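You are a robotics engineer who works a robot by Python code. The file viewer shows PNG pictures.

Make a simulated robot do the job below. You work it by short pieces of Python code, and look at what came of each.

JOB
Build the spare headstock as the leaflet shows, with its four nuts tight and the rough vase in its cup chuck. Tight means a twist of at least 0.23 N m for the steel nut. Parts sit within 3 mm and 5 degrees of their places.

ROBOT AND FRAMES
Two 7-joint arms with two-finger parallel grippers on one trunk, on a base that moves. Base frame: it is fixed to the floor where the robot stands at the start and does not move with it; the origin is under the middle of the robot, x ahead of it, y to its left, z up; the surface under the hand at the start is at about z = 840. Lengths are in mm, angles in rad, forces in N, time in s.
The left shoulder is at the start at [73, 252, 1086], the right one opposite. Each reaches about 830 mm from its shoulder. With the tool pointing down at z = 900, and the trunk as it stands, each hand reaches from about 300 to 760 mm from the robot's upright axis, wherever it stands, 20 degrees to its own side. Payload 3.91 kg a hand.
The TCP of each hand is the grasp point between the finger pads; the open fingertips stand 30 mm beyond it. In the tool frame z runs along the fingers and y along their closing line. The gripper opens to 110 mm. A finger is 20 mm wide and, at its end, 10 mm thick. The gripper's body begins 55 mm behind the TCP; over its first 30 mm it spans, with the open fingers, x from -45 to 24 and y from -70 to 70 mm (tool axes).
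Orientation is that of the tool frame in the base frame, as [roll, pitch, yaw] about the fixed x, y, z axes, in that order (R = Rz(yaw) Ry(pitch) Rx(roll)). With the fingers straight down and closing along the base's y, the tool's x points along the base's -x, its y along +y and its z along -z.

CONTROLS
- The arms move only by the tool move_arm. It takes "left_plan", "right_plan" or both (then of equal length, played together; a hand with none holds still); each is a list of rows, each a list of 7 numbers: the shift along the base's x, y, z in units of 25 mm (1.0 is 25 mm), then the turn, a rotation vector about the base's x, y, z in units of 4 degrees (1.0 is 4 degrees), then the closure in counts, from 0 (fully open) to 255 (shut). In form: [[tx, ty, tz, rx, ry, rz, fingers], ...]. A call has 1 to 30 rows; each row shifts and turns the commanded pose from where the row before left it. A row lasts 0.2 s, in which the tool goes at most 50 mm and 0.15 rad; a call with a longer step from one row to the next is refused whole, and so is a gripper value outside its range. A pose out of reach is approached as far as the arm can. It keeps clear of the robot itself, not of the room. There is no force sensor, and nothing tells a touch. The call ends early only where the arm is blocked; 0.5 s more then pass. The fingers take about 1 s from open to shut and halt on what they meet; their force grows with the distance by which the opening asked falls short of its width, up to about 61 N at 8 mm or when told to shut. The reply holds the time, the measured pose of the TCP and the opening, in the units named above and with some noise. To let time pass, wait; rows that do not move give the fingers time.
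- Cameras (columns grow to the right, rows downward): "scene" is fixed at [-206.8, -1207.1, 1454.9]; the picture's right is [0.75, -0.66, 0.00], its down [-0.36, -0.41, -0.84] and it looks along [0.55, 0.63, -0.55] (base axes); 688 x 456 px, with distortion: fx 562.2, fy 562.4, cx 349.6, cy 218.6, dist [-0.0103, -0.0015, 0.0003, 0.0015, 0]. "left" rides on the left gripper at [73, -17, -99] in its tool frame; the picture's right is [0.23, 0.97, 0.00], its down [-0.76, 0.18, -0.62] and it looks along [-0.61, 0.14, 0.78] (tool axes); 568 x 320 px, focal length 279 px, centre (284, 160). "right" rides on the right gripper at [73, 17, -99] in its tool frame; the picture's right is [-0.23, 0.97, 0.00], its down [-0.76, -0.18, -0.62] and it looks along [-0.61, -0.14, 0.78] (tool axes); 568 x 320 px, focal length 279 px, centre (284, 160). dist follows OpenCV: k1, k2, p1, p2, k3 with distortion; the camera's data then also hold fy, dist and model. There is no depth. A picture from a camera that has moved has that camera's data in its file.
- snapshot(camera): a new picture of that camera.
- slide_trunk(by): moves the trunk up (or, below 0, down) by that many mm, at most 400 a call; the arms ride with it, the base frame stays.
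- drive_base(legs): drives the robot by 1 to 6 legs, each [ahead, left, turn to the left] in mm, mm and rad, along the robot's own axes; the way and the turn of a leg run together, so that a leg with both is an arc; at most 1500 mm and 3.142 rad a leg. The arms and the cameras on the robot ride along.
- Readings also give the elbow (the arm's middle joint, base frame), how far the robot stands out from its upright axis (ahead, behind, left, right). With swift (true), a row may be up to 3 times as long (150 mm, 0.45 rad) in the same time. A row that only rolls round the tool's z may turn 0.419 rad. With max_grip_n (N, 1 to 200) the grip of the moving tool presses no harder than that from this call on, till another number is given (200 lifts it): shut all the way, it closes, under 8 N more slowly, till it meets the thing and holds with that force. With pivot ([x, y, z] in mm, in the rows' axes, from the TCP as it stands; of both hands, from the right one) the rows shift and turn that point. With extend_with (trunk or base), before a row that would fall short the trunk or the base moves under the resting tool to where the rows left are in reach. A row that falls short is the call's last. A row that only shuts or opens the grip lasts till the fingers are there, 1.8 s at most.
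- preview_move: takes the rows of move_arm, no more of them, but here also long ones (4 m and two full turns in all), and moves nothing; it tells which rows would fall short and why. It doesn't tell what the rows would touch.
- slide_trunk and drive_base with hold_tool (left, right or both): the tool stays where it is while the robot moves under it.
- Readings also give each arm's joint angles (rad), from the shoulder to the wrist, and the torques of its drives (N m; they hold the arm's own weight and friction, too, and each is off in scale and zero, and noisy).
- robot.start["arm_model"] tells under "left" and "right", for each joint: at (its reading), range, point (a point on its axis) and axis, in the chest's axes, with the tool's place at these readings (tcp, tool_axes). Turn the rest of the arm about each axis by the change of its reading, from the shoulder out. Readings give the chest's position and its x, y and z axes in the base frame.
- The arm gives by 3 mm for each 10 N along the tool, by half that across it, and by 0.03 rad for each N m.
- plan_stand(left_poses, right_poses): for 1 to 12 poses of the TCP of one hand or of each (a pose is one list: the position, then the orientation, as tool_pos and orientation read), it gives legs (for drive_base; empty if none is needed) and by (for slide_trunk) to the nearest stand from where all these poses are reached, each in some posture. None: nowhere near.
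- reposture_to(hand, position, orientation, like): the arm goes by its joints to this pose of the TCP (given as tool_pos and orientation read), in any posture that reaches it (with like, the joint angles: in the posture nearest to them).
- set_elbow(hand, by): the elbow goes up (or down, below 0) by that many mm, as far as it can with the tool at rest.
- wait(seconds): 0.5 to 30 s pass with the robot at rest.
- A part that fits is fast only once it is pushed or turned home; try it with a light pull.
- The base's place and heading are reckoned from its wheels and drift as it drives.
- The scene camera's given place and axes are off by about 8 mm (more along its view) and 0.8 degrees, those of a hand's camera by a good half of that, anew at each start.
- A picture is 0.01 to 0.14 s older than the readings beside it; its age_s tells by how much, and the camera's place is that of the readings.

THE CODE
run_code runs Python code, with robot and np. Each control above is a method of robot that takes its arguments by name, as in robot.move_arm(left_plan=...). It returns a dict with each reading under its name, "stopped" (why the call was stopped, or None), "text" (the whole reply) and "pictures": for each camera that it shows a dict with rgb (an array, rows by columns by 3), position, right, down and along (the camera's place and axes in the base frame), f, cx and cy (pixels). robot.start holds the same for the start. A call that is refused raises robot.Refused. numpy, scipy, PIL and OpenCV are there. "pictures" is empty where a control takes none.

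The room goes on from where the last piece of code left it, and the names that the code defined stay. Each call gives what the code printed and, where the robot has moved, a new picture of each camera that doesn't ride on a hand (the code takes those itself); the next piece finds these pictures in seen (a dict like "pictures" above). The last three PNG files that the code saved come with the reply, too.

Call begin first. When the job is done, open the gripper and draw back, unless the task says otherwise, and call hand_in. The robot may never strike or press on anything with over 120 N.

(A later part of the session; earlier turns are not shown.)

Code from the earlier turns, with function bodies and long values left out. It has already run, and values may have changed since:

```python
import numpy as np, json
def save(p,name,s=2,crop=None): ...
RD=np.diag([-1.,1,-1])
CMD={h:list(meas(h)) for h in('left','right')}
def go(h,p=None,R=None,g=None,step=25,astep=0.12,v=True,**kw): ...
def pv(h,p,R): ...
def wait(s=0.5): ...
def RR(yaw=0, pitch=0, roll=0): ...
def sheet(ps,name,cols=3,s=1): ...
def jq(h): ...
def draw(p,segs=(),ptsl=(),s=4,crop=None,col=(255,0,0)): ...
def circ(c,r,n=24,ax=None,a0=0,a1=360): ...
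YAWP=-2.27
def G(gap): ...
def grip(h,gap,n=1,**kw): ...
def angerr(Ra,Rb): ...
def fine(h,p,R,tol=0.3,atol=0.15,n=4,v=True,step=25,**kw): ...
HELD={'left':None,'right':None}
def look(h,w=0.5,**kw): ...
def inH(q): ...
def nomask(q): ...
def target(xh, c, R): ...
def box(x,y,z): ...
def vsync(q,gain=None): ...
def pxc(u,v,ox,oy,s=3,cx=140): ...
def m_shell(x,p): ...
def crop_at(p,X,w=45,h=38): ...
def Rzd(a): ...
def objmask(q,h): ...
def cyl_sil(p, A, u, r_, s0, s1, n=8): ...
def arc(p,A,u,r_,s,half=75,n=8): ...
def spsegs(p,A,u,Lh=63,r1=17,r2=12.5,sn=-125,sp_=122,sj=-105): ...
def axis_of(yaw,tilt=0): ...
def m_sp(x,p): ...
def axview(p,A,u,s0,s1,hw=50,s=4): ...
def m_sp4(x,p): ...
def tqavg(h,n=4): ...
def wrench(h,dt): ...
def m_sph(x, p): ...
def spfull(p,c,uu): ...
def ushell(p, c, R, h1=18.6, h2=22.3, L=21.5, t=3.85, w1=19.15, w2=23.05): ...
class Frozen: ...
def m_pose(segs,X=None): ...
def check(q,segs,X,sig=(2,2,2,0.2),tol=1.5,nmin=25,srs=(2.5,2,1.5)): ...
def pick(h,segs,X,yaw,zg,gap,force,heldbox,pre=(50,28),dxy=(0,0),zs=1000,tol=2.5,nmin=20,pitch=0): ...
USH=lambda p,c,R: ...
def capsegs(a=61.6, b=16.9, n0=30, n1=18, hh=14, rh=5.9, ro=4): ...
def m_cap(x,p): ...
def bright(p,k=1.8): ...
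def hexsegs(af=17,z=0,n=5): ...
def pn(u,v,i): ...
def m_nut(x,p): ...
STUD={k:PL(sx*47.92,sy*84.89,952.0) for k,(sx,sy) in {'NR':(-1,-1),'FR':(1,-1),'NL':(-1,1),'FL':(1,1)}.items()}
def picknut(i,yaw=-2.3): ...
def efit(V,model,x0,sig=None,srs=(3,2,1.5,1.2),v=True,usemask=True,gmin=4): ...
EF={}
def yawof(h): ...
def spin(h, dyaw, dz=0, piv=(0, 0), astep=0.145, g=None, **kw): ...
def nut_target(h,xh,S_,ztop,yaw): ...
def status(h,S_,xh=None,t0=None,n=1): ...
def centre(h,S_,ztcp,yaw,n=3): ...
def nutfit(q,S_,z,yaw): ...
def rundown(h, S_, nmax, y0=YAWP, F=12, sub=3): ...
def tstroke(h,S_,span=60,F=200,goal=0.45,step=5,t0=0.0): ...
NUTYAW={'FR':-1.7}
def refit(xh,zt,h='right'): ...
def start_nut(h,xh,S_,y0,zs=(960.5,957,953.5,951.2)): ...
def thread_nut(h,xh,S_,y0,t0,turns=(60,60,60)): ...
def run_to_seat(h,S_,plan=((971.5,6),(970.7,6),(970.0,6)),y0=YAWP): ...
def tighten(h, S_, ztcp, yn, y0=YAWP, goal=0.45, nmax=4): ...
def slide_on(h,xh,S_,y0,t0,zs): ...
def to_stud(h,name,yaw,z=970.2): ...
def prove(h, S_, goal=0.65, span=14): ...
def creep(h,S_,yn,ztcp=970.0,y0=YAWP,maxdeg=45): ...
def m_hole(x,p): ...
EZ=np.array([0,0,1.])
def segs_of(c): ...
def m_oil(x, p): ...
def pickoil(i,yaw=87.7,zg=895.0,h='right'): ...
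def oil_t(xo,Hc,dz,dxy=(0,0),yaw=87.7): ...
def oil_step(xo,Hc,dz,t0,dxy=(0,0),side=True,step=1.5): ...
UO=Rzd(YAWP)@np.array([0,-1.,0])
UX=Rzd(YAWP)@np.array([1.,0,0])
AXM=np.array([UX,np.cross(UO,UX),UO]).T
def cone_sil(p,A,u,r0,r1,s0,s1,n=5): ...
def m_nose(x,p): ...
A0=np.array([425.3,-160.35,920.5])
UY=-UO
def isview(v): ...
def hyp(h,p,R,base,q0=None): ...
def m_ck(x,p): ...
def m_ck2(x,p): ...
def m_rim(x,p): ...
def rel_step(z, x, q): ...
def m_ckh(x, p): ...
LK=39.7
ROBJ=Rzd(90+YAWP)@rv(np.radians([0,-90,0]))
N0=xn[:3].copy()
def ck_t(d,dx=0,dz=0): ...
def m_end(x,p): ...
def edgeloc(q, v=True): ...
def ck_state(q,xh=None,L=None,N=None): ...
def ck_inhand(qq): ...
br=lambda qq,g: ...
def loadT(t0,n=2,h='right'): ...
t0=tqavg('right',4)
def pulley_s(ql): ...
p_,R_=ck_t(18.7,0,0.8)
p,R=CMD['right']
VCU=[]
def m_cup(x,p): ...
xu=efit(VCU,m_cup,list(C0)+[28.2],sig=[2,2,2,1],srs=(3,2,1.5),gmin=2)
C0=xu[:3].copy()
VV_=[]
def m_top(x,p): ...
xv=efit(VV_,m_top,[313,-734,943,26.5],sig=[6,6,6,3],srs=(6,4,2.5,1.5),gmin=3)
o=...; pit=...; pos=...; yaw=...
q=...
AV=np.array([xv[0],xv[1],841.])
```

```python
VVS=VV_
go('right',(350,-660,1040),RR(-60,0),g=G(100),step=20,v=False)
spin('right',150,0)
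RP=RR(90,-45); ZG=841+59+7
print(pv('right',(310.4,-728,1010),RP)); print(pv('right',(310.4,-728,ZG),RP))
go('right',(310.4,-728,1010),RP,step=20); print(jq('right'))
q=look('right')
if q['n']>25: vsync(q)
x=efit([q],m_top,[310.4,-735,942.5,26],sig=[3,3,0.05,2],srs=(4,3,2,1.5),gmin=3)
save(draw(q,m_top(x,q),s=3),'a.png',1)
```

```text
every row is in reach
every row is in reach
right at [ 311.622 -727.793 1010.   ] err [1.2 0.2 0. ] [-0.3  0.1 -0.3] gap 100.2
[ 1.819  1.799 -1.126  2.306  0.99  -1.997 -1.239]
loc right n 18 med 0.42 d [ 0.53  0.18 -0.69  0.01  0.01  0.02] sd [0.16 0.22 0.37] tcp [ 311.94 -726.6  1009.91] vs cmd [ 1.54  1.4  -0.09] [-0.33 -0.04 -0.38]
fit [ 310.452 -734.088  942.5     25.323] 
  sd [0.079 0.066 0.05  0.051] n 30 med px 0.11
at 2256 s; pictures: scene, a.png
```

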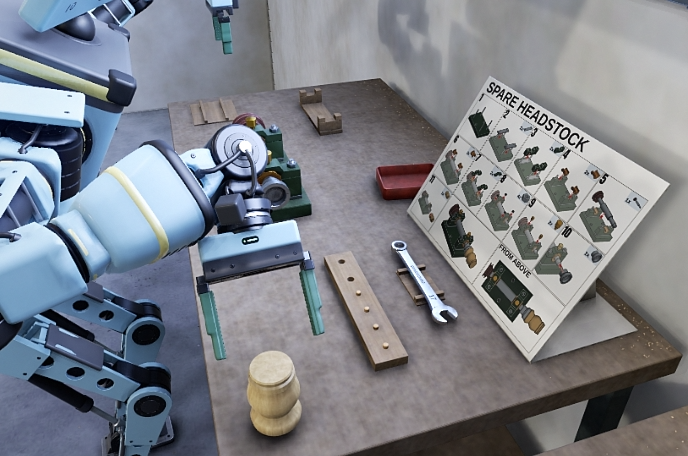

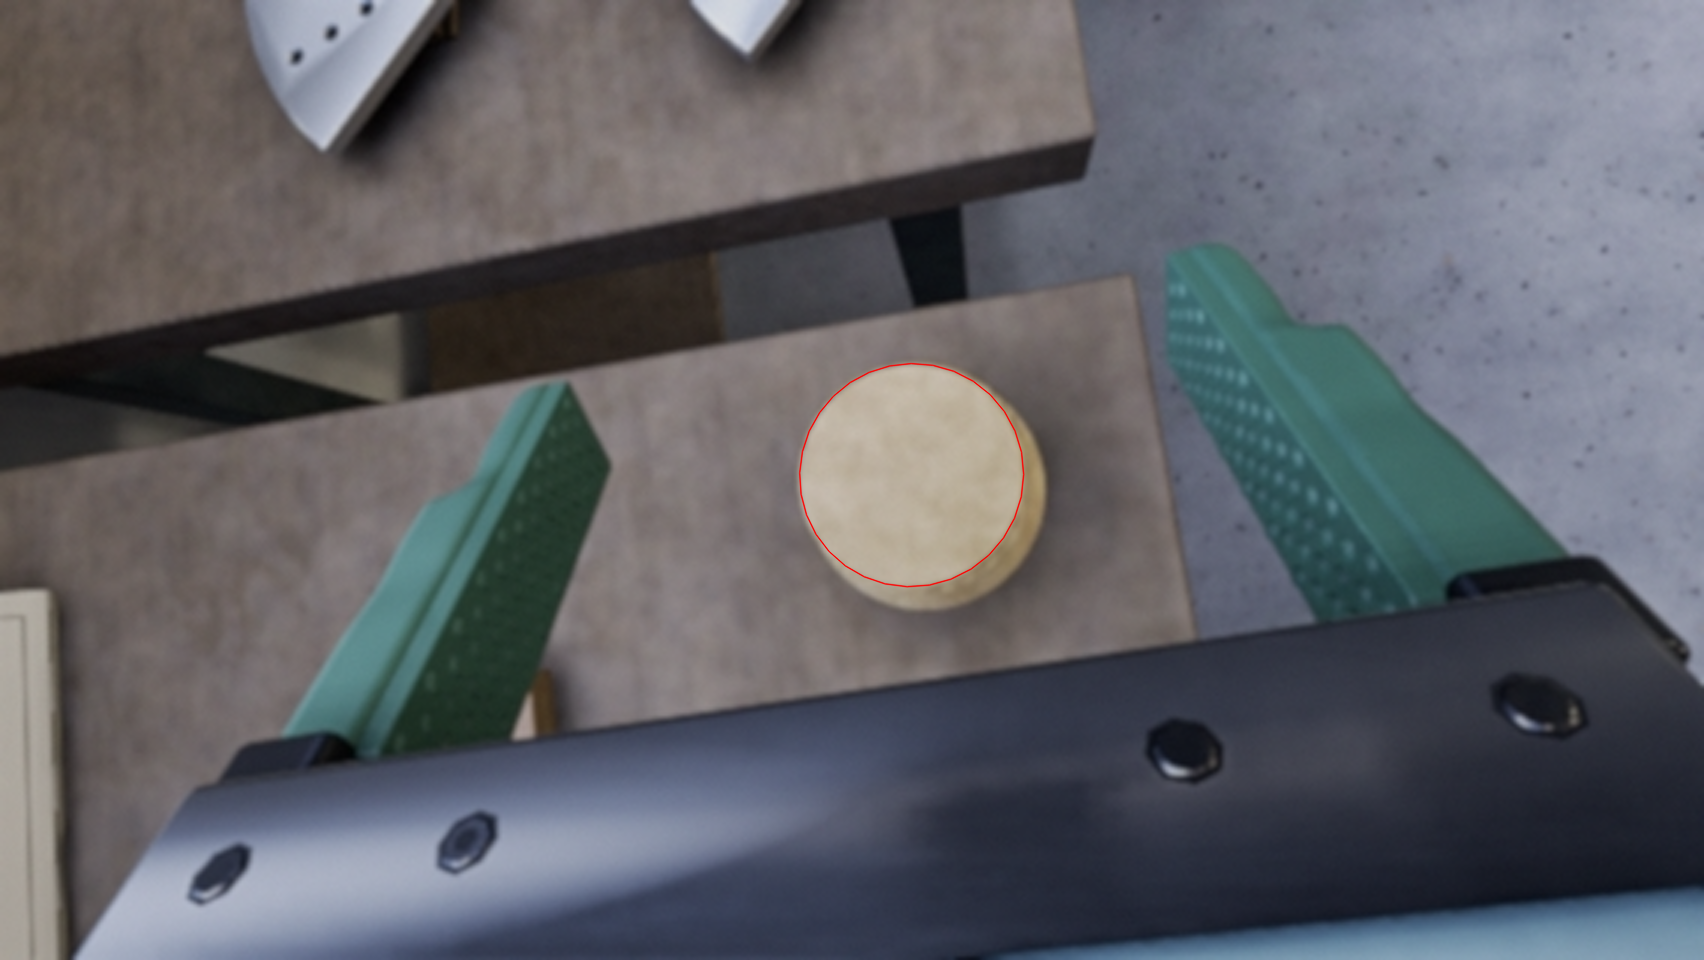

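```python
def rel_step(z,x,q):
    d=np.array([x[0]+0.33,x[1]+7,z])-q['t']; go('right',CMD['right'][0]+d,RP,step=8,v=False)
    q=look('right',v=False); x=efit([nomask(q)],m_top,x[:4],sig=[3,3,0.05,1],srs=(4,3,2,1.5),gmin=3); print(' n',q['n'],'tcp',q['t'],'rel',(x[:3]-q['t']).round(2),angerr(q['Rt'],RP).round(2)); return x,q
ims=[]
for z in (975,940,915,ZG,ZG):
    x,q=rel_step(z,x,q); ims.append(draw(q,m_top(x,q),s=2,crop=(130,0,460,260)))
sheet(ims,'a.png',3)
```

```text
fit [ 310.272 -734.92   942.5     25.469] 
  sd [0.057 0.054 0.05  0.04 ] n 31 med px 0.18
 n 12 tcp [ 308.842 -729.511  976.492] rel [  1.43  -5.41 -33.99] [-0.23  0.06 -0.28]
fit [ 309.562 -734.247  942.5     25.486] 
  sd [0.045 0.042 0.05  0.032] n 32 med px 0.19
 n 3 tcp [ 309.594 -726.329  939.53 ] rel [-0.03 -7.92  2.97] [-0.27 -0.09 -0.39]
fit [ 310.695 -734.46   942.5     25.323] 
  sd [0.035 0.032 0.05  0.026] n 31 med px 0.13
 n 1 tcp [ 310.558 -727.517  913.757] rel [ 0.14 -6.94 28.74] [-0.26  0.01 -0.46]
fit [ 309.803 -734.448  942.5     25.395] 
  sd [0.034 0.031 0.05  0.026] n 31 med px 0.13
 n 2 tcp [ 309.813 -726.546  906.985] rel [-0.01 -7.9  35.51] [-0.35 -0.08 -0.41]
fit [ 310.207 -734.66   942.5     25.638] 
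  sd [0.033 0.032 0.05  0.026] n 31 med px 0.18
 n 0 tcp [ 311.308 -727.647  907.861] rel [-1.1  -7.01 34.64] [-0.33  0.07 -0.36]
at 2263 s; pictures: scene, a.png
```

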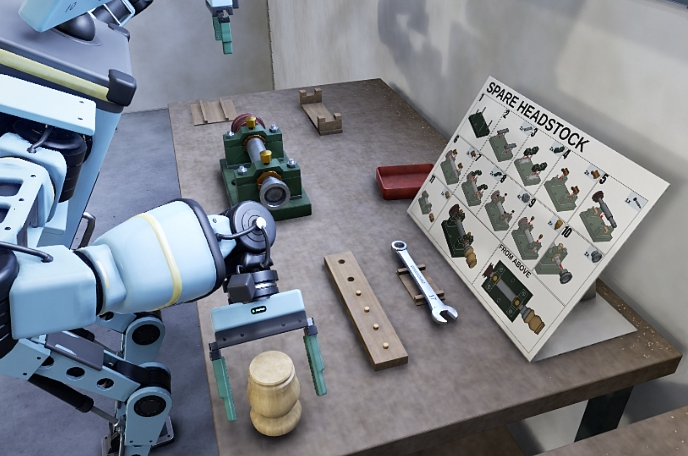

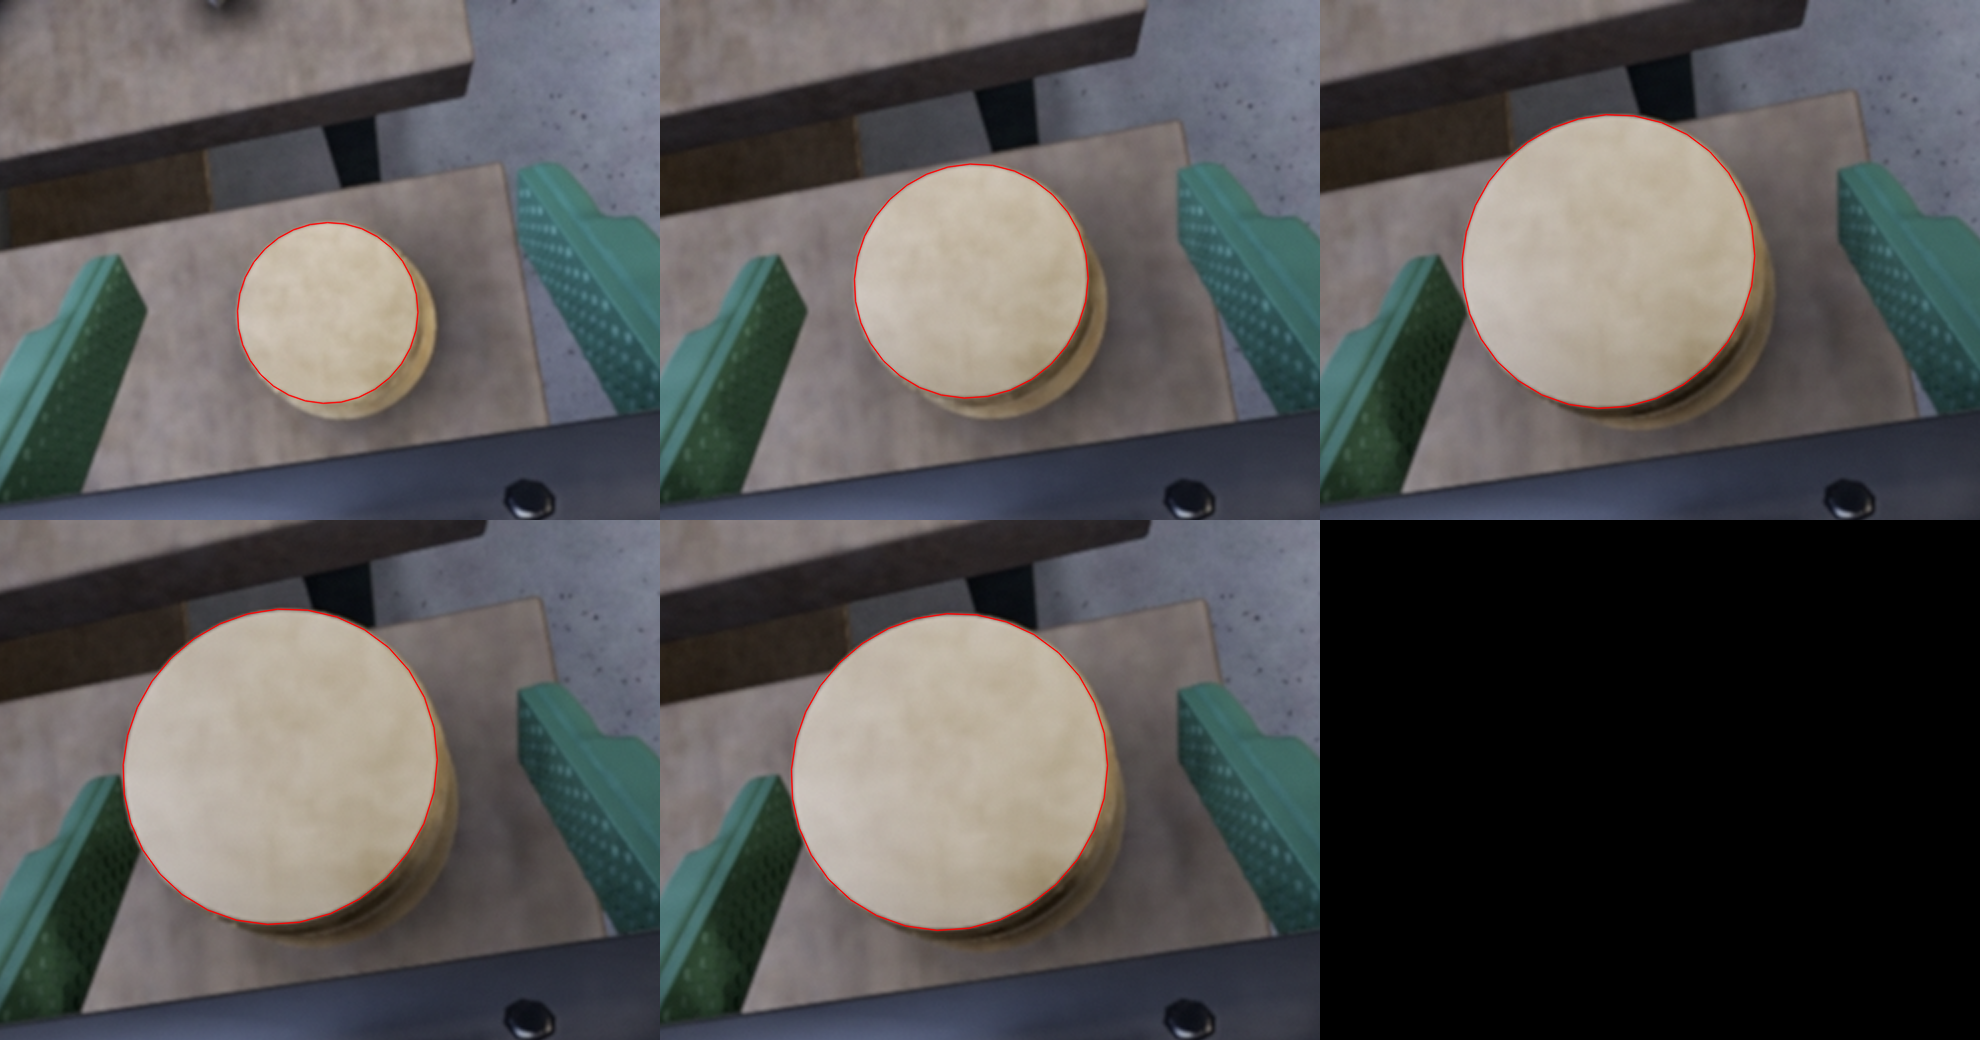

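```python
for i in range(4):
    e=x[0]-q['t'][0]+0.35
    if abs(e)<0.35: break
    go('right',CMD['right'][0]+[0.7*e,0,0],RP,step=8,v=False); q=look('right',v=False); x=efit([nomask(q)],m_top,x[:4],sig=[3,3,0.05,1],srs=(3,2,1.5),gmin=3,v=False); print('rel',(x[:3]-q['t']).round(2))
qa=q; xa=x.copy(); Ha=qa['Rt']@RD
cva=Ha.T@(xa[:3]-qa['t']); upa=Ha.T@EZ; print(cva,upa)
grip('right',72); grip('right',0,max_grip_n=6); qb0=look('right',v=False)
grip('right',0,max_grip_n=200); HELD['right']=[box((-55,0),(-30,30),(-45,10))]
qb=look('right',v=False); t0=tqavg('right',3)
go('right',CMD['right'][0]+[0,0,25],step=6,v=False); qc=look('right',v=False); print('load',wrench('right',tqavg('right',3)-t0).round(2))
def v_inhand(qq,v=True):
    xx=efit([nomask(inH(qq))],m_ckh,list(cva)+[np.degrees(np.arctan2(upa[0],upa[2])),0,25.5],sig=[3,3,3,0.02,0.02,0.01],srs=(4,3,2,1.5),gmin=3,v=False)
    e=xx[:3]-cva; 
    if v: print('  top moved: across %.2f side %.2f along %.2f n %d med %.2f'%(e@[upa[2],0,-upa[0]],e[1],e@upa,EF['n'],EF['med']))
    return xx
for qq in (qa,qb0,qb,qc): xx=v_inhand(qq)
sheet([draw(p,s=2,crop=(130,0,460,260)) for p in (qa,qb,qc)],'a.png',3)
```

```text
rel [-1.11 -7.   34.77]
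rel [-0.13 -7.29 34.94]
[-29.968   0.089  19.385] [-0.711 -0.     0.703]
right gap 71.8
right gap 63.1
right gap 62.7
load [-2.42  0.04 -1.36  0.08 -0.29  0.27]
  top moved: across 0.04 side 0.03 along 0.15 n 31 med 0.13
  top moved: across 0.07 side 0.21 along 0.13 n 31 med 0.16
  top moved: across 0.08 side 0.23 along 0.14 n 31 med 0.19
  top moved: across 0.09 side 0.18 along 0.15 n 32 med 0.15
at 2273 s; pictures: scene, a.png
```

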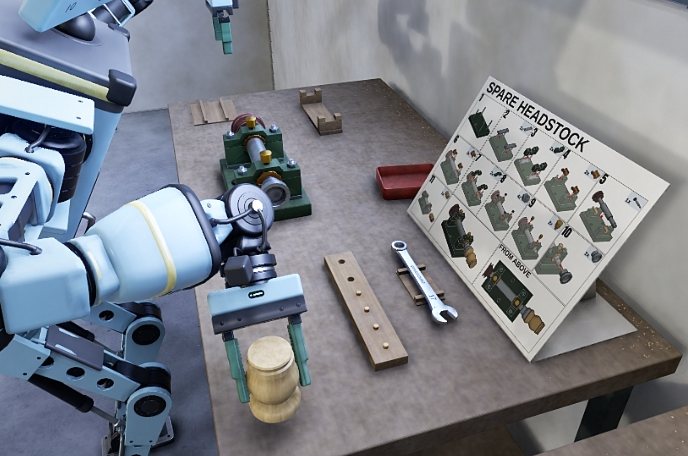

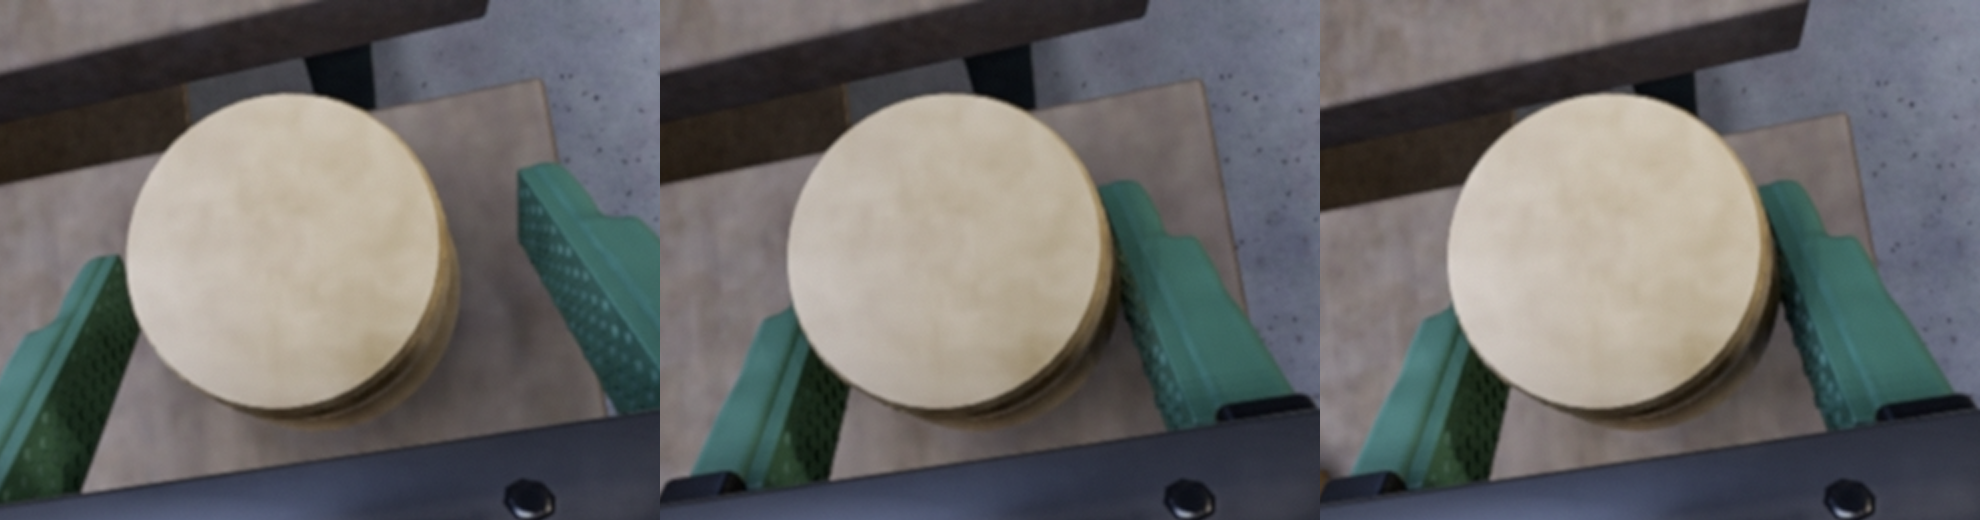

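```python
xvh=np.array([cva[0]+0.03,0.3,cva[2]+0.1,0,np.degrees(np.arctan2(upa[0],upa[2])),0]); LV=101.5
def v_t(d,dx=0,dz=0): return target(xvh,C0+(LV-d)*UO+dx*UX+[0,0,dz],ROBJ)
def v_state(q): return ck_state(q,xvh,LV,C0)
pa=np.array([335,-700,1000.]); print(pv('right',pa,RR(90,-40))); go('right',pa,RR(90,-40),step=15,v=False)
pm=np.array([400,-560,1040.]); print(pv('right',pm,RR(89,0))); go('right',pm,RR(89,0),step=20,v=False)
p_,R_=v_t(-30,0,90); print(p_,pv('right',p_,R_)); go('right',p_,R_,step=20); q=look('right'); v_state(q); v_inhand(q)
if q['n']>20: vsync(q)
save(draw(q,m_cup(xu,q),s=2),'a.png',1); print(jq('right'))
```

```text
every row is in reach
every row is in reach
[ 414.407 -417.226 1017.419] every row is in reach
right at [ 413.069 -416.96  1018.8  ] err [-1.3  0.3  1.4] [-0.1  0.5 -0. ] gap 62.7
loc right n 34 med 0.26 d [ 0.68 -0.17  0.8   0.07 -0.1   0.08] sd [0.26 0.17 0.18] tcp [ 414.13 -416.21 1017.78] vs cmd [-0.28  1.02  0.36] [-0.15  0.36 -0.12]
  n 34 tip: side -0.22 up 90.17 depth -29.02 tilt [-0.12  0.17] lag [-0.28  1.02  0.36] gap 62.7
  top moved: across -0.10 side 0.49 along -0.10 n 23 med 0.19
[ 0.08   1.834  0.534  2.086  2.485 -1.077 -1.096]
at 2279 s; pictures: scene, a.png
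```

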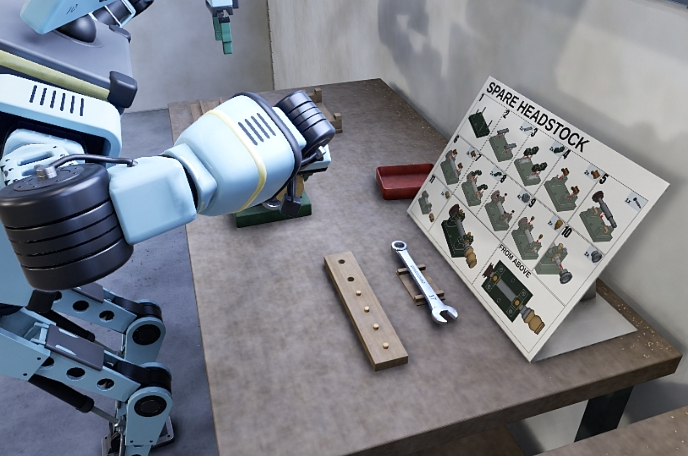

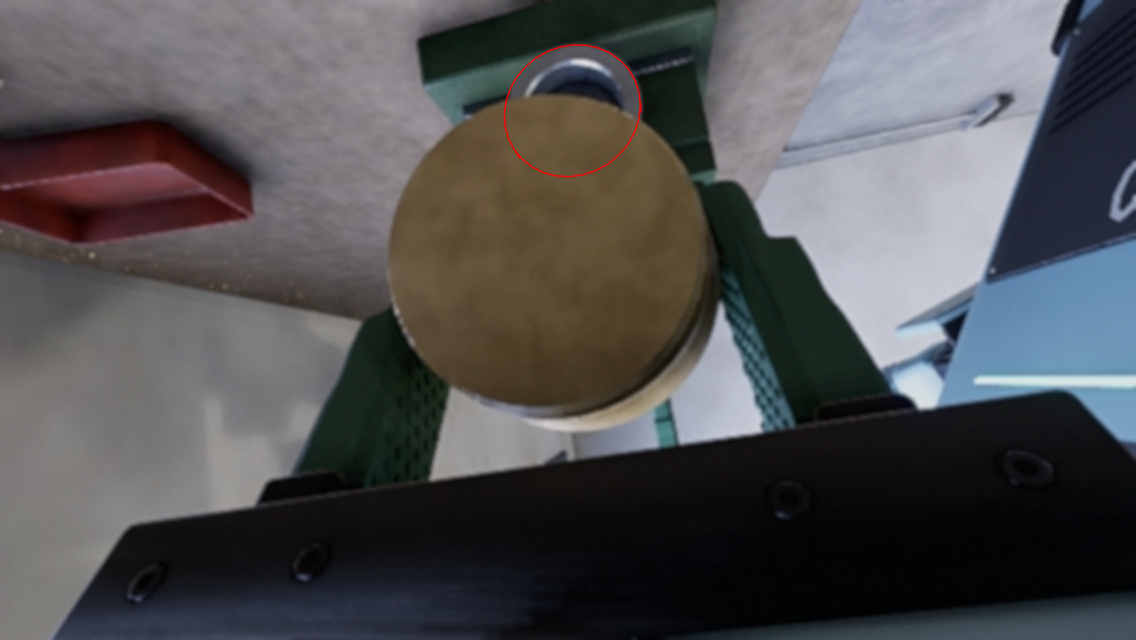

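```python
p_,R_=v_t(-15,0,0.1); print(pv('right',p_,R_)); go('right',p_,R_,step=12); q=look('right'); v_state(q); v_inhand(q); vsync(q)
p_,R_=v_t(-4,0,0.1); q=fine('right',p_,R_,n=5,tol=0.4,atol=0.3,step=3); s=v_state(q); v_inhand(q)
t0=tqavg('right',4)
if q['n']>=6 and abs(s[:2]).max()<1.3:
  for d in (-1,2,5,8):
    p_,R_=v_t(d,0,0.1); go('right',p_,R_,step=1.5,v=False); w=loadT(t0); q=look('right',w=0,v=False); print(d); s=v_state(q); v_inhand(q)
    if d-s[2]>2 or w[:3]@UO>6: print('HELD UP'); break
save(q,'a.png',2)
```

```text
every row is in reach
right at [ 413.858 -401.852  926.3  ] err [-1.1  0.4 -1.2] [-0.2  0.4 -0.1] gap 62.7
loc right n 37 med 0.30 d [ 1.22  0.36  0.55  0.02 -0.01 -0.06] sd [0.11 0.09 0.08] tcp [ 414.15 -400.11  927.61] vs cmd [-0.85  2.13  0.09] [-0.32  0.39 -0.12]
  n 37 tip: side -0.84 up -0.20 depth -12.95 tilt [-0.12  0.33] lag [-0.85  2.13  0.09] gap 62.7
  top moved: across -0.06 side 0.11 along -0.66 n 24 med 0.09
 fine right n 38 sd [0.11 0.09 0.07] err [-0.2  -0.92  0.5 ] [ 0.05  0.22 -0.17] read [-1.  -3.1 -0.3]
 fine right n 39 sd [0.1  0.09 0.08] err [-0.24 -0.89  0.52] [ 0.03  0.23 -0.17] read [-1.  -3.1 -0.3]
 fine right n 38 sd [0.11 0.11 0.09] err [0.09 0.05 0.16] [-0.11 -0.25  0.31] read [-0.6 -2.5 -1.2]
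 fine right n 37 sd [0.1  0.1  0.08] err [-0.   -0.07  0.25] [-0.1  -0.24  0.3 ] read [-0.6 -2.6 -1.2]
 fine right n 38 sd [0.1  0.09 0.07] err [ 0.09 -0.01 -0.33] [ 0.04  0.23 -0.22] read [-0.6 -2.6 -1.7]
  n 38 tip: side 0.32 up -0.19 depth -4.00 tilt [-0.22 -0.04] lag [ 0.05 -0.01 -0.16] gap 62.7
  top moved: across -0.06 side 0.10 along -0.67 n 25 med 0.06
     load side 2.0 up -0.8 back -2.0 moment [-0.14  0.26  0.26]
-1
  n 33 tip: side 1.30 up 0.14 depth -1.49 tilt [-0.15  0.04] lag [ 1.14 -0.53  0.08] gap 62.7
  top moved: across -0.02 side 0.10 along -0.63 n 25 med 0.14
     load side -0.0 up -0.6 back -1.5 moment [-0.14  0.07  0.08]
2
  n 31 tip: side 0.48 up 0.40 depth 2.34 tilt [-0.09 -0.09] lag [0.42 0.32 0.2 ] gap 62.7
  top moved: across -0.00 side 0.11 along -0.62 n 25 med 0.08
     load side 1.9 up 0.3 back -1.8 moment [-0.05  0.29  0.31]
5
  n 36 tip: side -0.00 up -0.27 depth 4.89 tilt [-0.04 -0.02] lag [-0.08 -0.11 -0.39] gap 62.7
  top moved: across -0.07 side 0.11 along -0.62 n 25 med 0.13
     load side -3.1 up 1.8 back 0.0 moment [0.03 0.   0.08]
8
  n 32 tip: side 0.24 up -0.21 depth 7.87 tilt [ 0.25 -0.03] lag [ 0.5  -0.15 -0.35] gap 62.7
  top moved: across -0.23 side 0.12 along -0.69 n 25 med 0.11
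at 2298 s; pictures: scene, a.png
```

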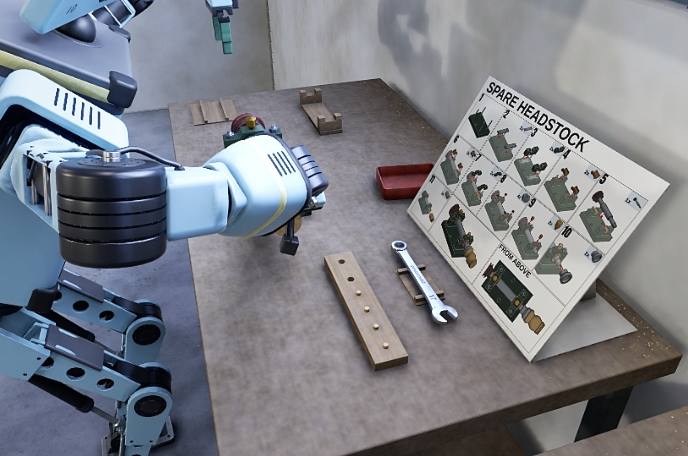

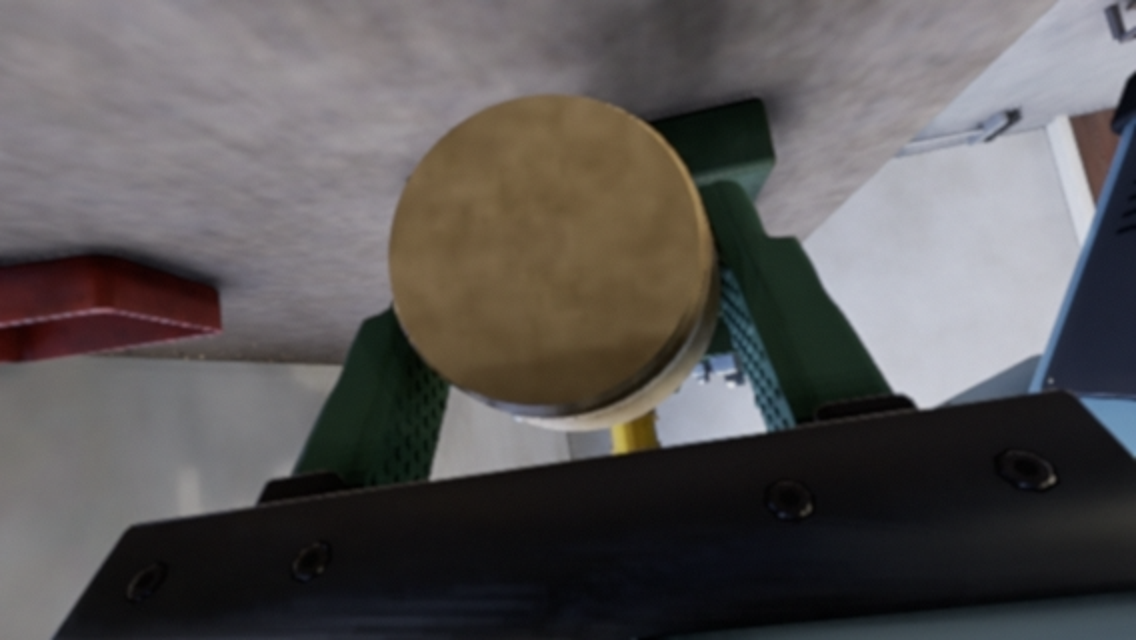

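```python
for d in (10.5,12.5,14.5,16.5,18):
    p_,R_=v_t(d,0,0.3); go('right',p_,R_,step=1.5,v=False); w=loadT(t0); q=look('right',w=0,v=False); print(d); s=v_state(q); v_inhand(q)
    if d-s[2]>4 or w[:3]@UO>10: print('HELD UP'); break
```

```text
load side -1.5 up -0.9 back -1.1 moment [-0.26  0.15  0.2 ]
10.5
  n 37 tip: side 0.32 up -0.07 depth 10.51 tilt [0.13 0.2 ] lag [ 0.44  0.02 -0.14] gap 62.7
  top moved: across 0.81 side 0.99 along 1.46 n 27 med 0.18
     load side 2.3 up -0.6 back -2.9 moment [-0.09  0.49  0.54]
12.5
  n 31 tip: side 0.16 up -0.33 depth 12.76 tilt [-0.04  0.09] lag [ 0.09  0.27 -0.52] gap 62.7
  top moved: across 0.85 side 0.98 along 1.46 n 28 med 0.14
     load side -0.1 up 1.4 back 3.6 moment [-0.09  0.5   0.45]
14.5
  n 34 tip: side -0.15 up -0.07 depth 12.62 tilt [-0.34  0.25] lag [-0.65 -1.82 -0.08] gap 62.7
  top moved: across -0.34 side 0.11 along -0.75 n 24 med 0.12
     load side -2.0 up 1.4 back 6.8 moment [-0.02  0.32  0.28]
16.5
  n 32 tip: side -0.10 up -0.11 depth 12.72 tilt [-0.32  0.26] lag [-0.63 -3.72 -0.1 ] gap 62.7
  top moved: across 0.84 side 0.97 along 1.42 n 27 med 0.17
     load side -1.4 up 1.0 back 10.7 moment [-0.31  0.38  0.28]
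18
  n 31 tip: side -0.01 up -0.28 depth 12.83 tilt [-0.25  0.3 ] lag [-0.52 -5.12 -0.23] gap 62.7
  top moved: across 0.79 side 0.99 along 1.42 n 28 med 0.23
HELD UP
at 2315 s; pictures: scene
```

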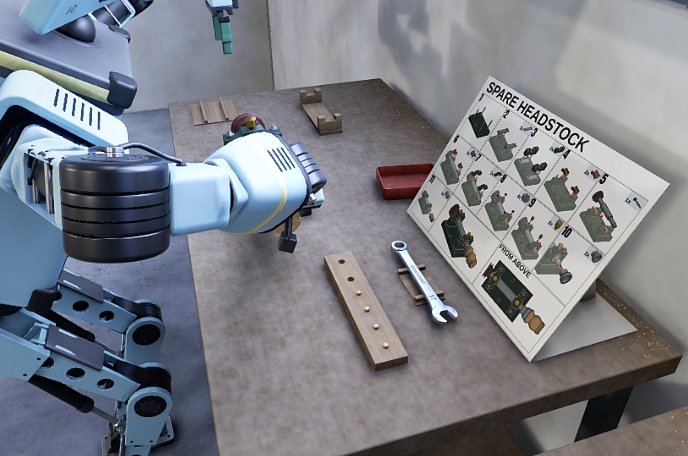

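```python
for d in (13,10,8.5):
    p_,R_=v_t(d,0,0.1); go('right',p_,R_,step=1.5,v=False); w=loadT(t0); q=look('right',w=0,v=False); print(d); s=v_state(q)
    if s[2]<10.3: print('COMES OUT'); break
```

```text
load side -1.4 up 1.0 back -0.1 moment [-0.13  0.41  0.31]
13
  n 36 tip: side -0.07 up -0.10 depth 12.75 tilt [-0.24  0.17] lag [-0.38 -0.21  0.  ] gap 62.7
     load side -0.6 up 0.4 back -7.5 moment [-0.18  0.42  0.28]
10
  n 30 tip: side 0.08 up -0.01 depth 11.99 tilt [-0.18  0.01] lag [-0.07  2.   -0.1 ] gap 62.7
     load side -0.1 up 0.6 back -9.9 moment [0.05 0.34 0.22]
8.5
  n 32 tip: side 0.08 up 0.07 depth 11.52 tilt [-0.21 -0.05] lag [-0.07  3.02 -0.09] gap 62.7
at 2325 s; pictures: scene
```

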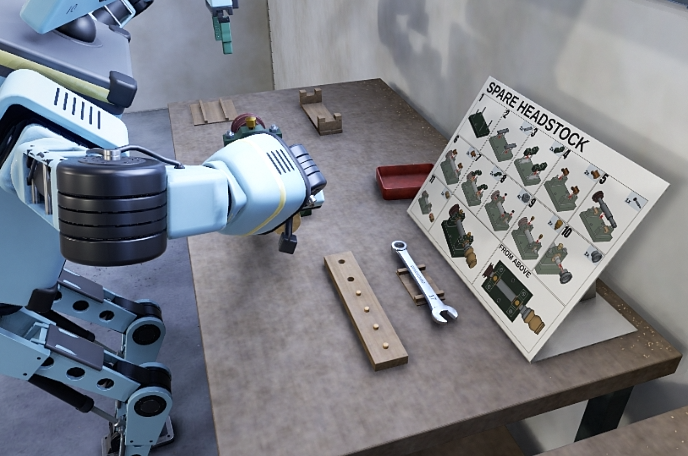

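```python
p_,R_=v_t(11.8,0,0.1); go('right',p_,R_,step=1.5,v=False); w=loadT(t0); q0=look('right',w=0,v=False); v_state(q0)
grip('right',68); wait(2); q1=look('right',v=False); v_inhand(q0); xx=v_inhand(q1)
diff=np.abs(q1['rgb'].astype(float)-q0['rgb'])[45:215,195:360].mean(); print('diff',diff)
sheet([draw(p,s=2,crop=(130,0,460,260)) for p in (q0,q1)],'a.png',2)
```

```text
load side 0.4 up 1.1 back -1.2 moment [0.07 0.2  0.15]
  n 33 tip: side 0.05 up 0.07 depth 11.91 tilt [-0.2  -0.02] lag [-0.21  0.11 -0.06] gap 62.7
right gap 68.4
  top moved: across -0.18 side 0.12 along -0.63 n 24 med 0.09
  top moved: across -0.19 side 0.29 along -0.88 n 24 med 0.10
diff 8.414592988710636
at 2334 s; pictures: scene, a.png
```

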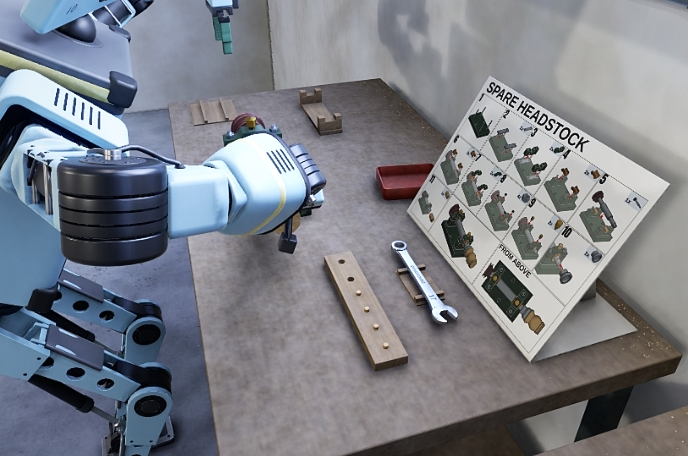

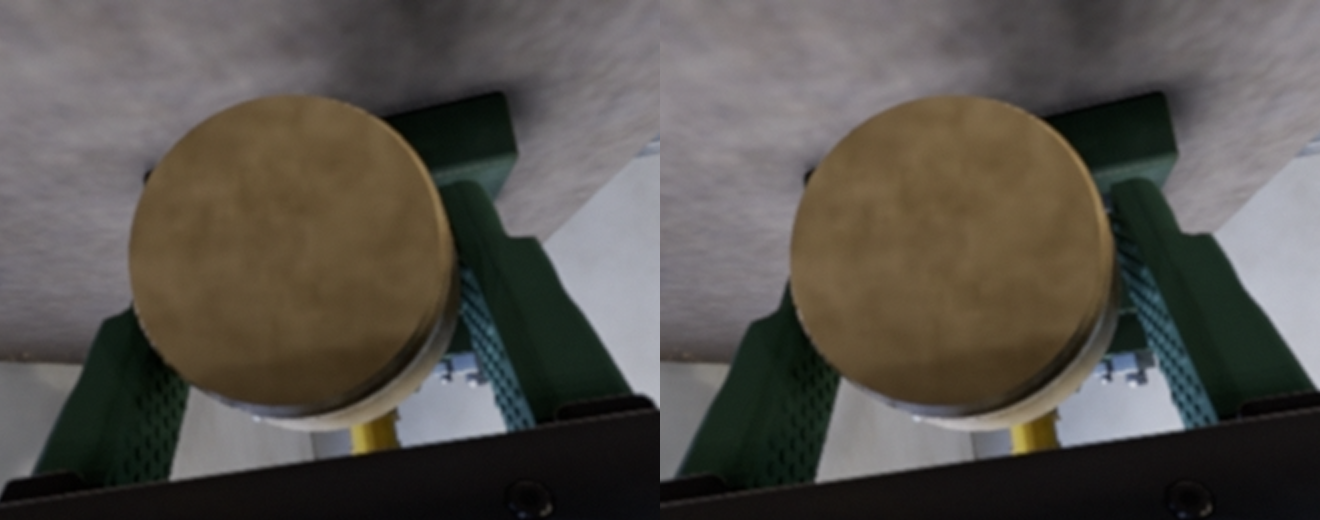

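```python
grip('right',108); HELD['right']=None
p,R=CMD['right']; go('right',p+65*UO+[0,0,75],R,step=10,v=False)
go('right',[420,-440,1050],RR(60,10),step=20,v=False)
VFIN=[]
for s,xo_,z in ((-200,5,1050),(-60,20,1090),(90,20,1070)):
    c=A0+s*UY+Rzd(YAWP)@np.array([xo_-15,-15,0]); go('right',[c[0],c[1],z],RR(-2.3),step=25,v=False); q=look('right'); vsync(q); VFIN.append(q)
save(axview(VFIN[0],A0,UY,-270,-70,hw=45,s=8),'a.png',1)
save(np.ascontiguousarray(VFIN[1]['rgb'][::-1,::-1]),'b.png',3)
```

```text
right gap 107.5
loc right n 124 med 0.20 d [ 0.88 -0.58 -0.52 -0.06 -0.04  0.07] sd [0.13 0.11 0.09] tcp [ 406.03 -374.96 1049.77] vs cmd [-0.76 -0.17 -0.23] [-0.05 -0.11  0.2 ]
TEXT ['right hand out of reach, approached as far as the arm can: row 6 (row 6: joint 2 at its end (1 is at the shoulder); short by 22.0 mm and 0.0 rad)']
Traceback (most recent call last):
  File "code181", line 7, in <module>
    c=A0+s*UY+Rzd(YAWP)@np.array([xo_-15,-15,0]); go('right',[c[0],c[1],z],RR(-2.3),step=25,v=False); q=look('right'); vsync(q); VFIN.append(q)
                                                  ~~^^^^^^^^^^^^^^^^^^^^^^^^^^^^^^^^^^^^^^^^^^^^^^^^
  File "code4", line 41, in go
    r=play(h,rows_to(CMD[h][0],CMD[h][1],p,R,g,step,astep),**kw)
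  File "code12", line 27, in play
    sync(h); raise Short(str(e))
             ^^^^^^^^^^^^^^^^^^^
Short: (array([ -3.701, -20.667,  -5.9  ]), array([ 0.313, -0.184,  0.093]))
at 2344 s; pictures: scene
```

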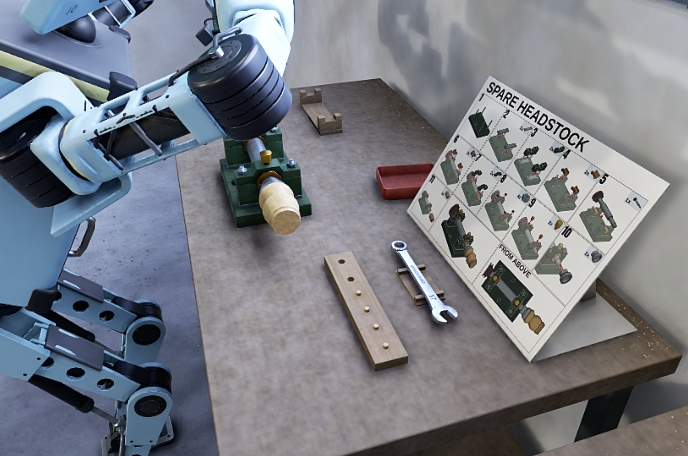

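```python
q=look('right'); VFIN.append(q)
print(pv('right',[430,-480,1070],RR(-2.3)))
go('right',[430,-480,1070],RR(-2.3),step=25)
c=A0+20*UY+Rzd(YAWP)@np.array([-5,17,0]); print(pv('left',[c[0],c[1],1075],RR(-2.3)))
go('left',[c[0],c[1],1075],RR(-2.3),step=25); ql=look('left'); vsync(ql); VFIN.append(ql)
save(axview(VFIN[0],A0,UY,-270,-70,hw=45,s=8),'a.png',1)
save(np.ascontiguousarray(ql['rgb'][::-1,::-1]),'b.png',3)
```

```text
loc right n 136 med 0.17 d [ 1.14 -0.12 -0.54 -0.1  -0.03  0.12] sd [0.14 0.12 0.08] tcp [ 424.96 -256.33 1084.11] vs cmd [ 1.34 -0.17  0.01] [-0.21  0.06  0.01]
every row is in reach
right at [ 430.704 -479.838 1067.8  ] err [ 0.7  0.2 -2.2] [ 0.  -0.  -0.3] gap 107.5
every row is in reach
left at [ 419.617 -124.171 1074.5  ] err [-2.2 -1.  -0.5] [ 0.  -0.  -0.1] gap 110.1
loc left n 231 med 0.11 d [ 1.1   1.84  0.28 -0.08 -0.07  0.12] sd [0.13 0.11 0.07] tcp [ 420.48 -124.39 1074.2 ] vs cmd [-1.29 -1.21 -0.8 ] [-0.07 -0.01 -0.26]
at 2350 s; pictures: scene, a.png, b.png
```

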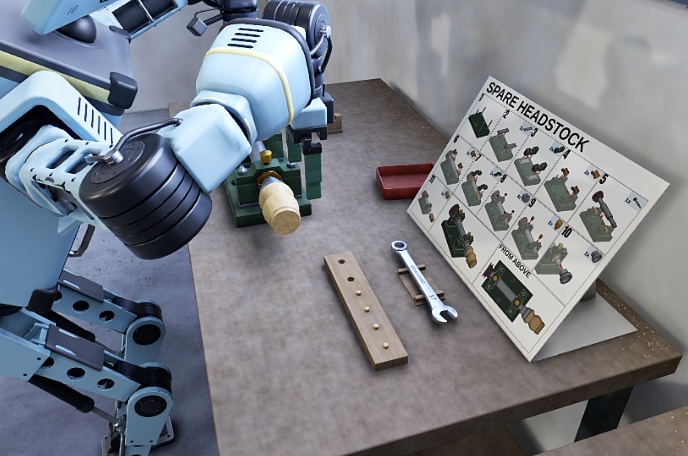

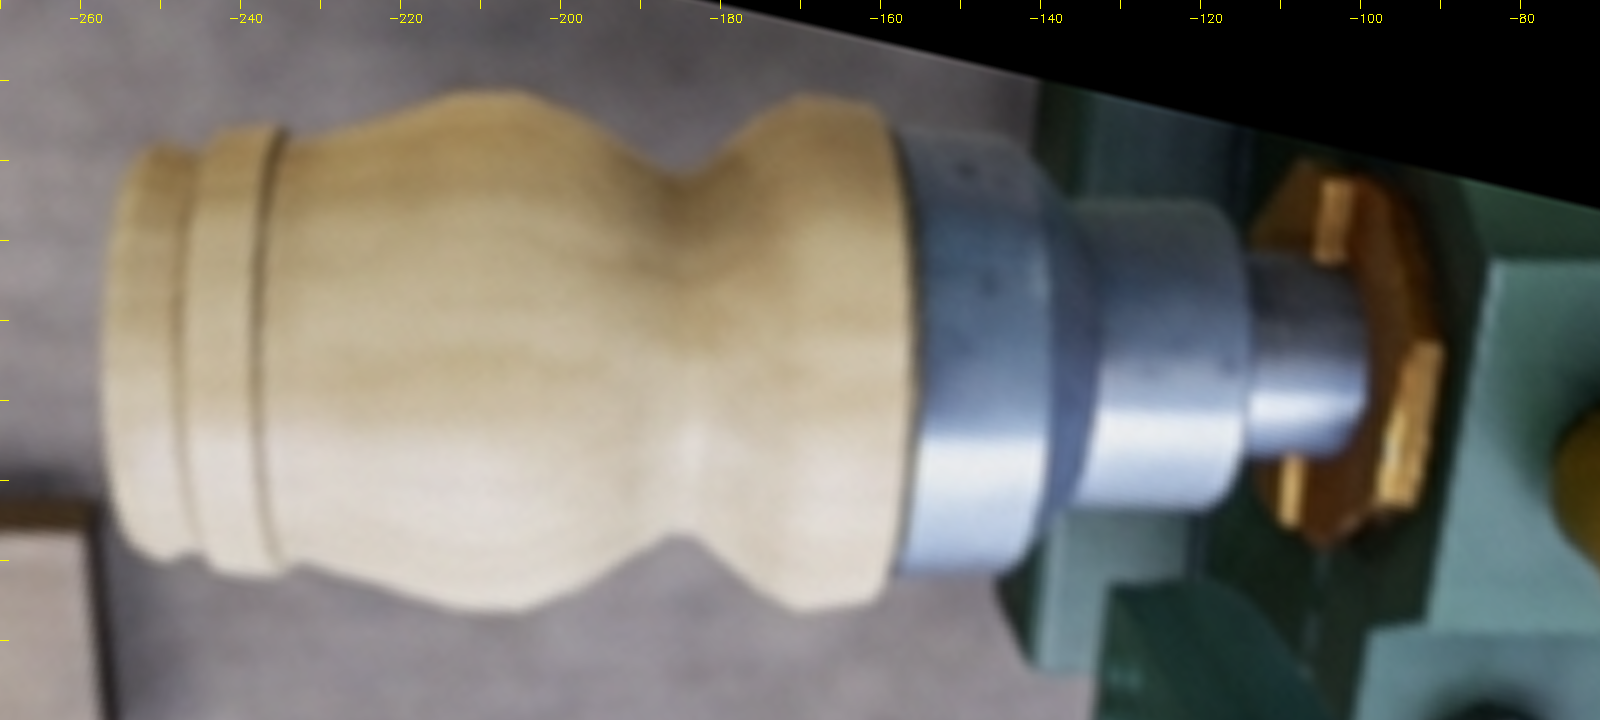

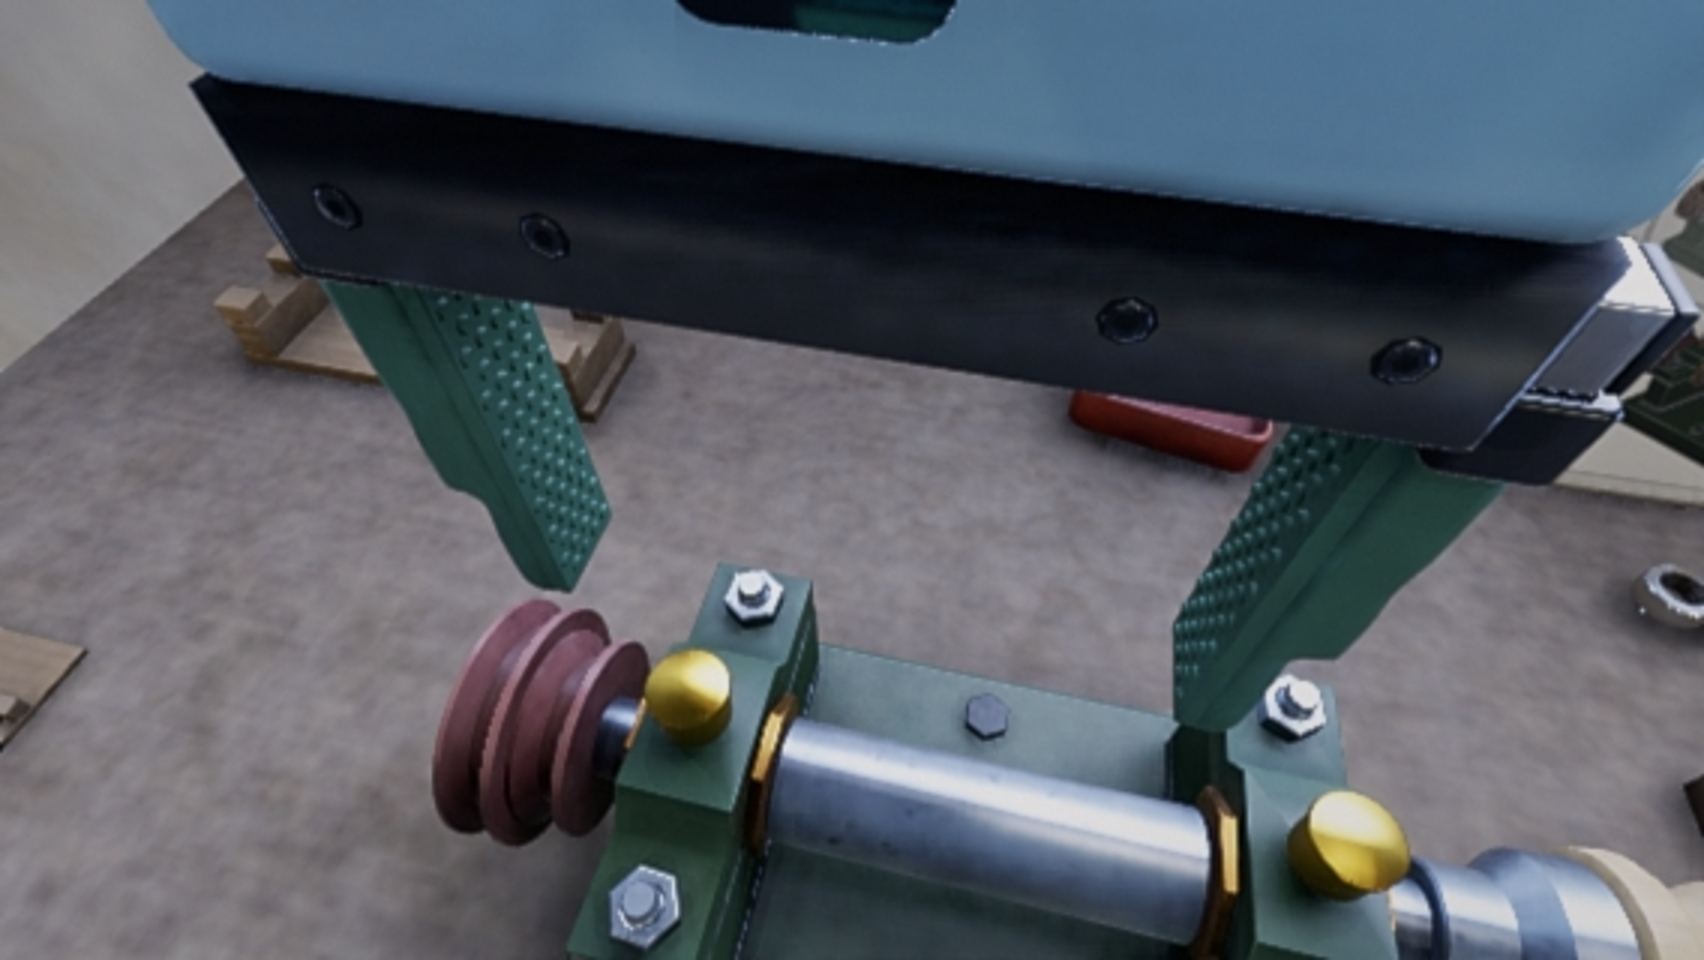

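```python
go('left',[420,230,1080],RR(0),step=30,v=False)
wait(15)
for k in STUD:
    V=[nomask(qq) for qq in ((ql,) if k[1]=='L' else (VFIN[1],))]
    x=efit(V,m_nut,[STUD[k][0],STUD[k][1],NUTYAW[k],945.3,16.7],sig=[0.8,0.8,10,0.3,0.05],srs=(2,1.5,1.2),gmin=2,v=False); print(k,'yaw now %.1f was %.1f'%(x[2],NUTYAW[k]),'n',EF['n'])
VZ=[]
for pos,yaw,pit in (((420,-490,1030),45,0),((415,-480,1000),87.7,20)):
    o=pv('right',pos,RR(yaw,pit))
    if o.startswith('every'): go('right',pos,RR(yaw,pit),step=20,v=False); VZ.append(look('right'))
E0=C0+(LV-11.9)*UO
m_vend=lambda x,p:[circ(x[:3],x[3],32,AXM)]
xz=efit(VZ,m_vend,list(E0)+[25.5],sig=[3,3,3,1],srs=(3,2,1.5),gmin=2); print('expected',E0,'nominal',A0+250*UO)
sheet([draw(qq,m_vend(xz,qq),s=1.7) for qq in VZ],'a.png',2)
go('right',[380,-520,1090],RR(20,0),g=0,step=25)
```

```text
NR yaw now 27.6 was 27.6 n 0
FR yaw now 1.9 was 0.9 n 30
NL yaw now 23.9 was 24.3 n 30
FL yaw now -6.8 was -7.7 n 30
loc right n 114 med 0.22 d [ 0.79  0.5  -0.01 -0.01 -0.14 -0.04] sd [0.11 0.1  0.07] tcp [ 420.88 -489.85 1030.01] vs cmd [0.88 0.15 0.01] [-0.25 -0.13 -0.08]
loc right n 133 med 0.22 d [ 0.52 -0.19  0.96  0.1   0.    0.14] sd [0.09 0.07 0.09] tcp [ 416.95 -479.38  999.91] vs cmd [ 1.95  0.62 -0.09] [-0.01 -0.22 -0.24]
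fit [ 413.762 -411.04   920.036   24.635] 
  sd [0.083 0.182 0.21  0.069] n 54 med px 0.11
expected [ 414.381 -410.307  920.217] nominal [ 415.398 -410.154  920.5  ]
right at [ 381.187 -519.749 1089.2  ] err [ 1.2  0.3 -0.8] [-0.1 -0.  -0.5] gap 109.9
at 2375 s; pictures: scene, a.png
```

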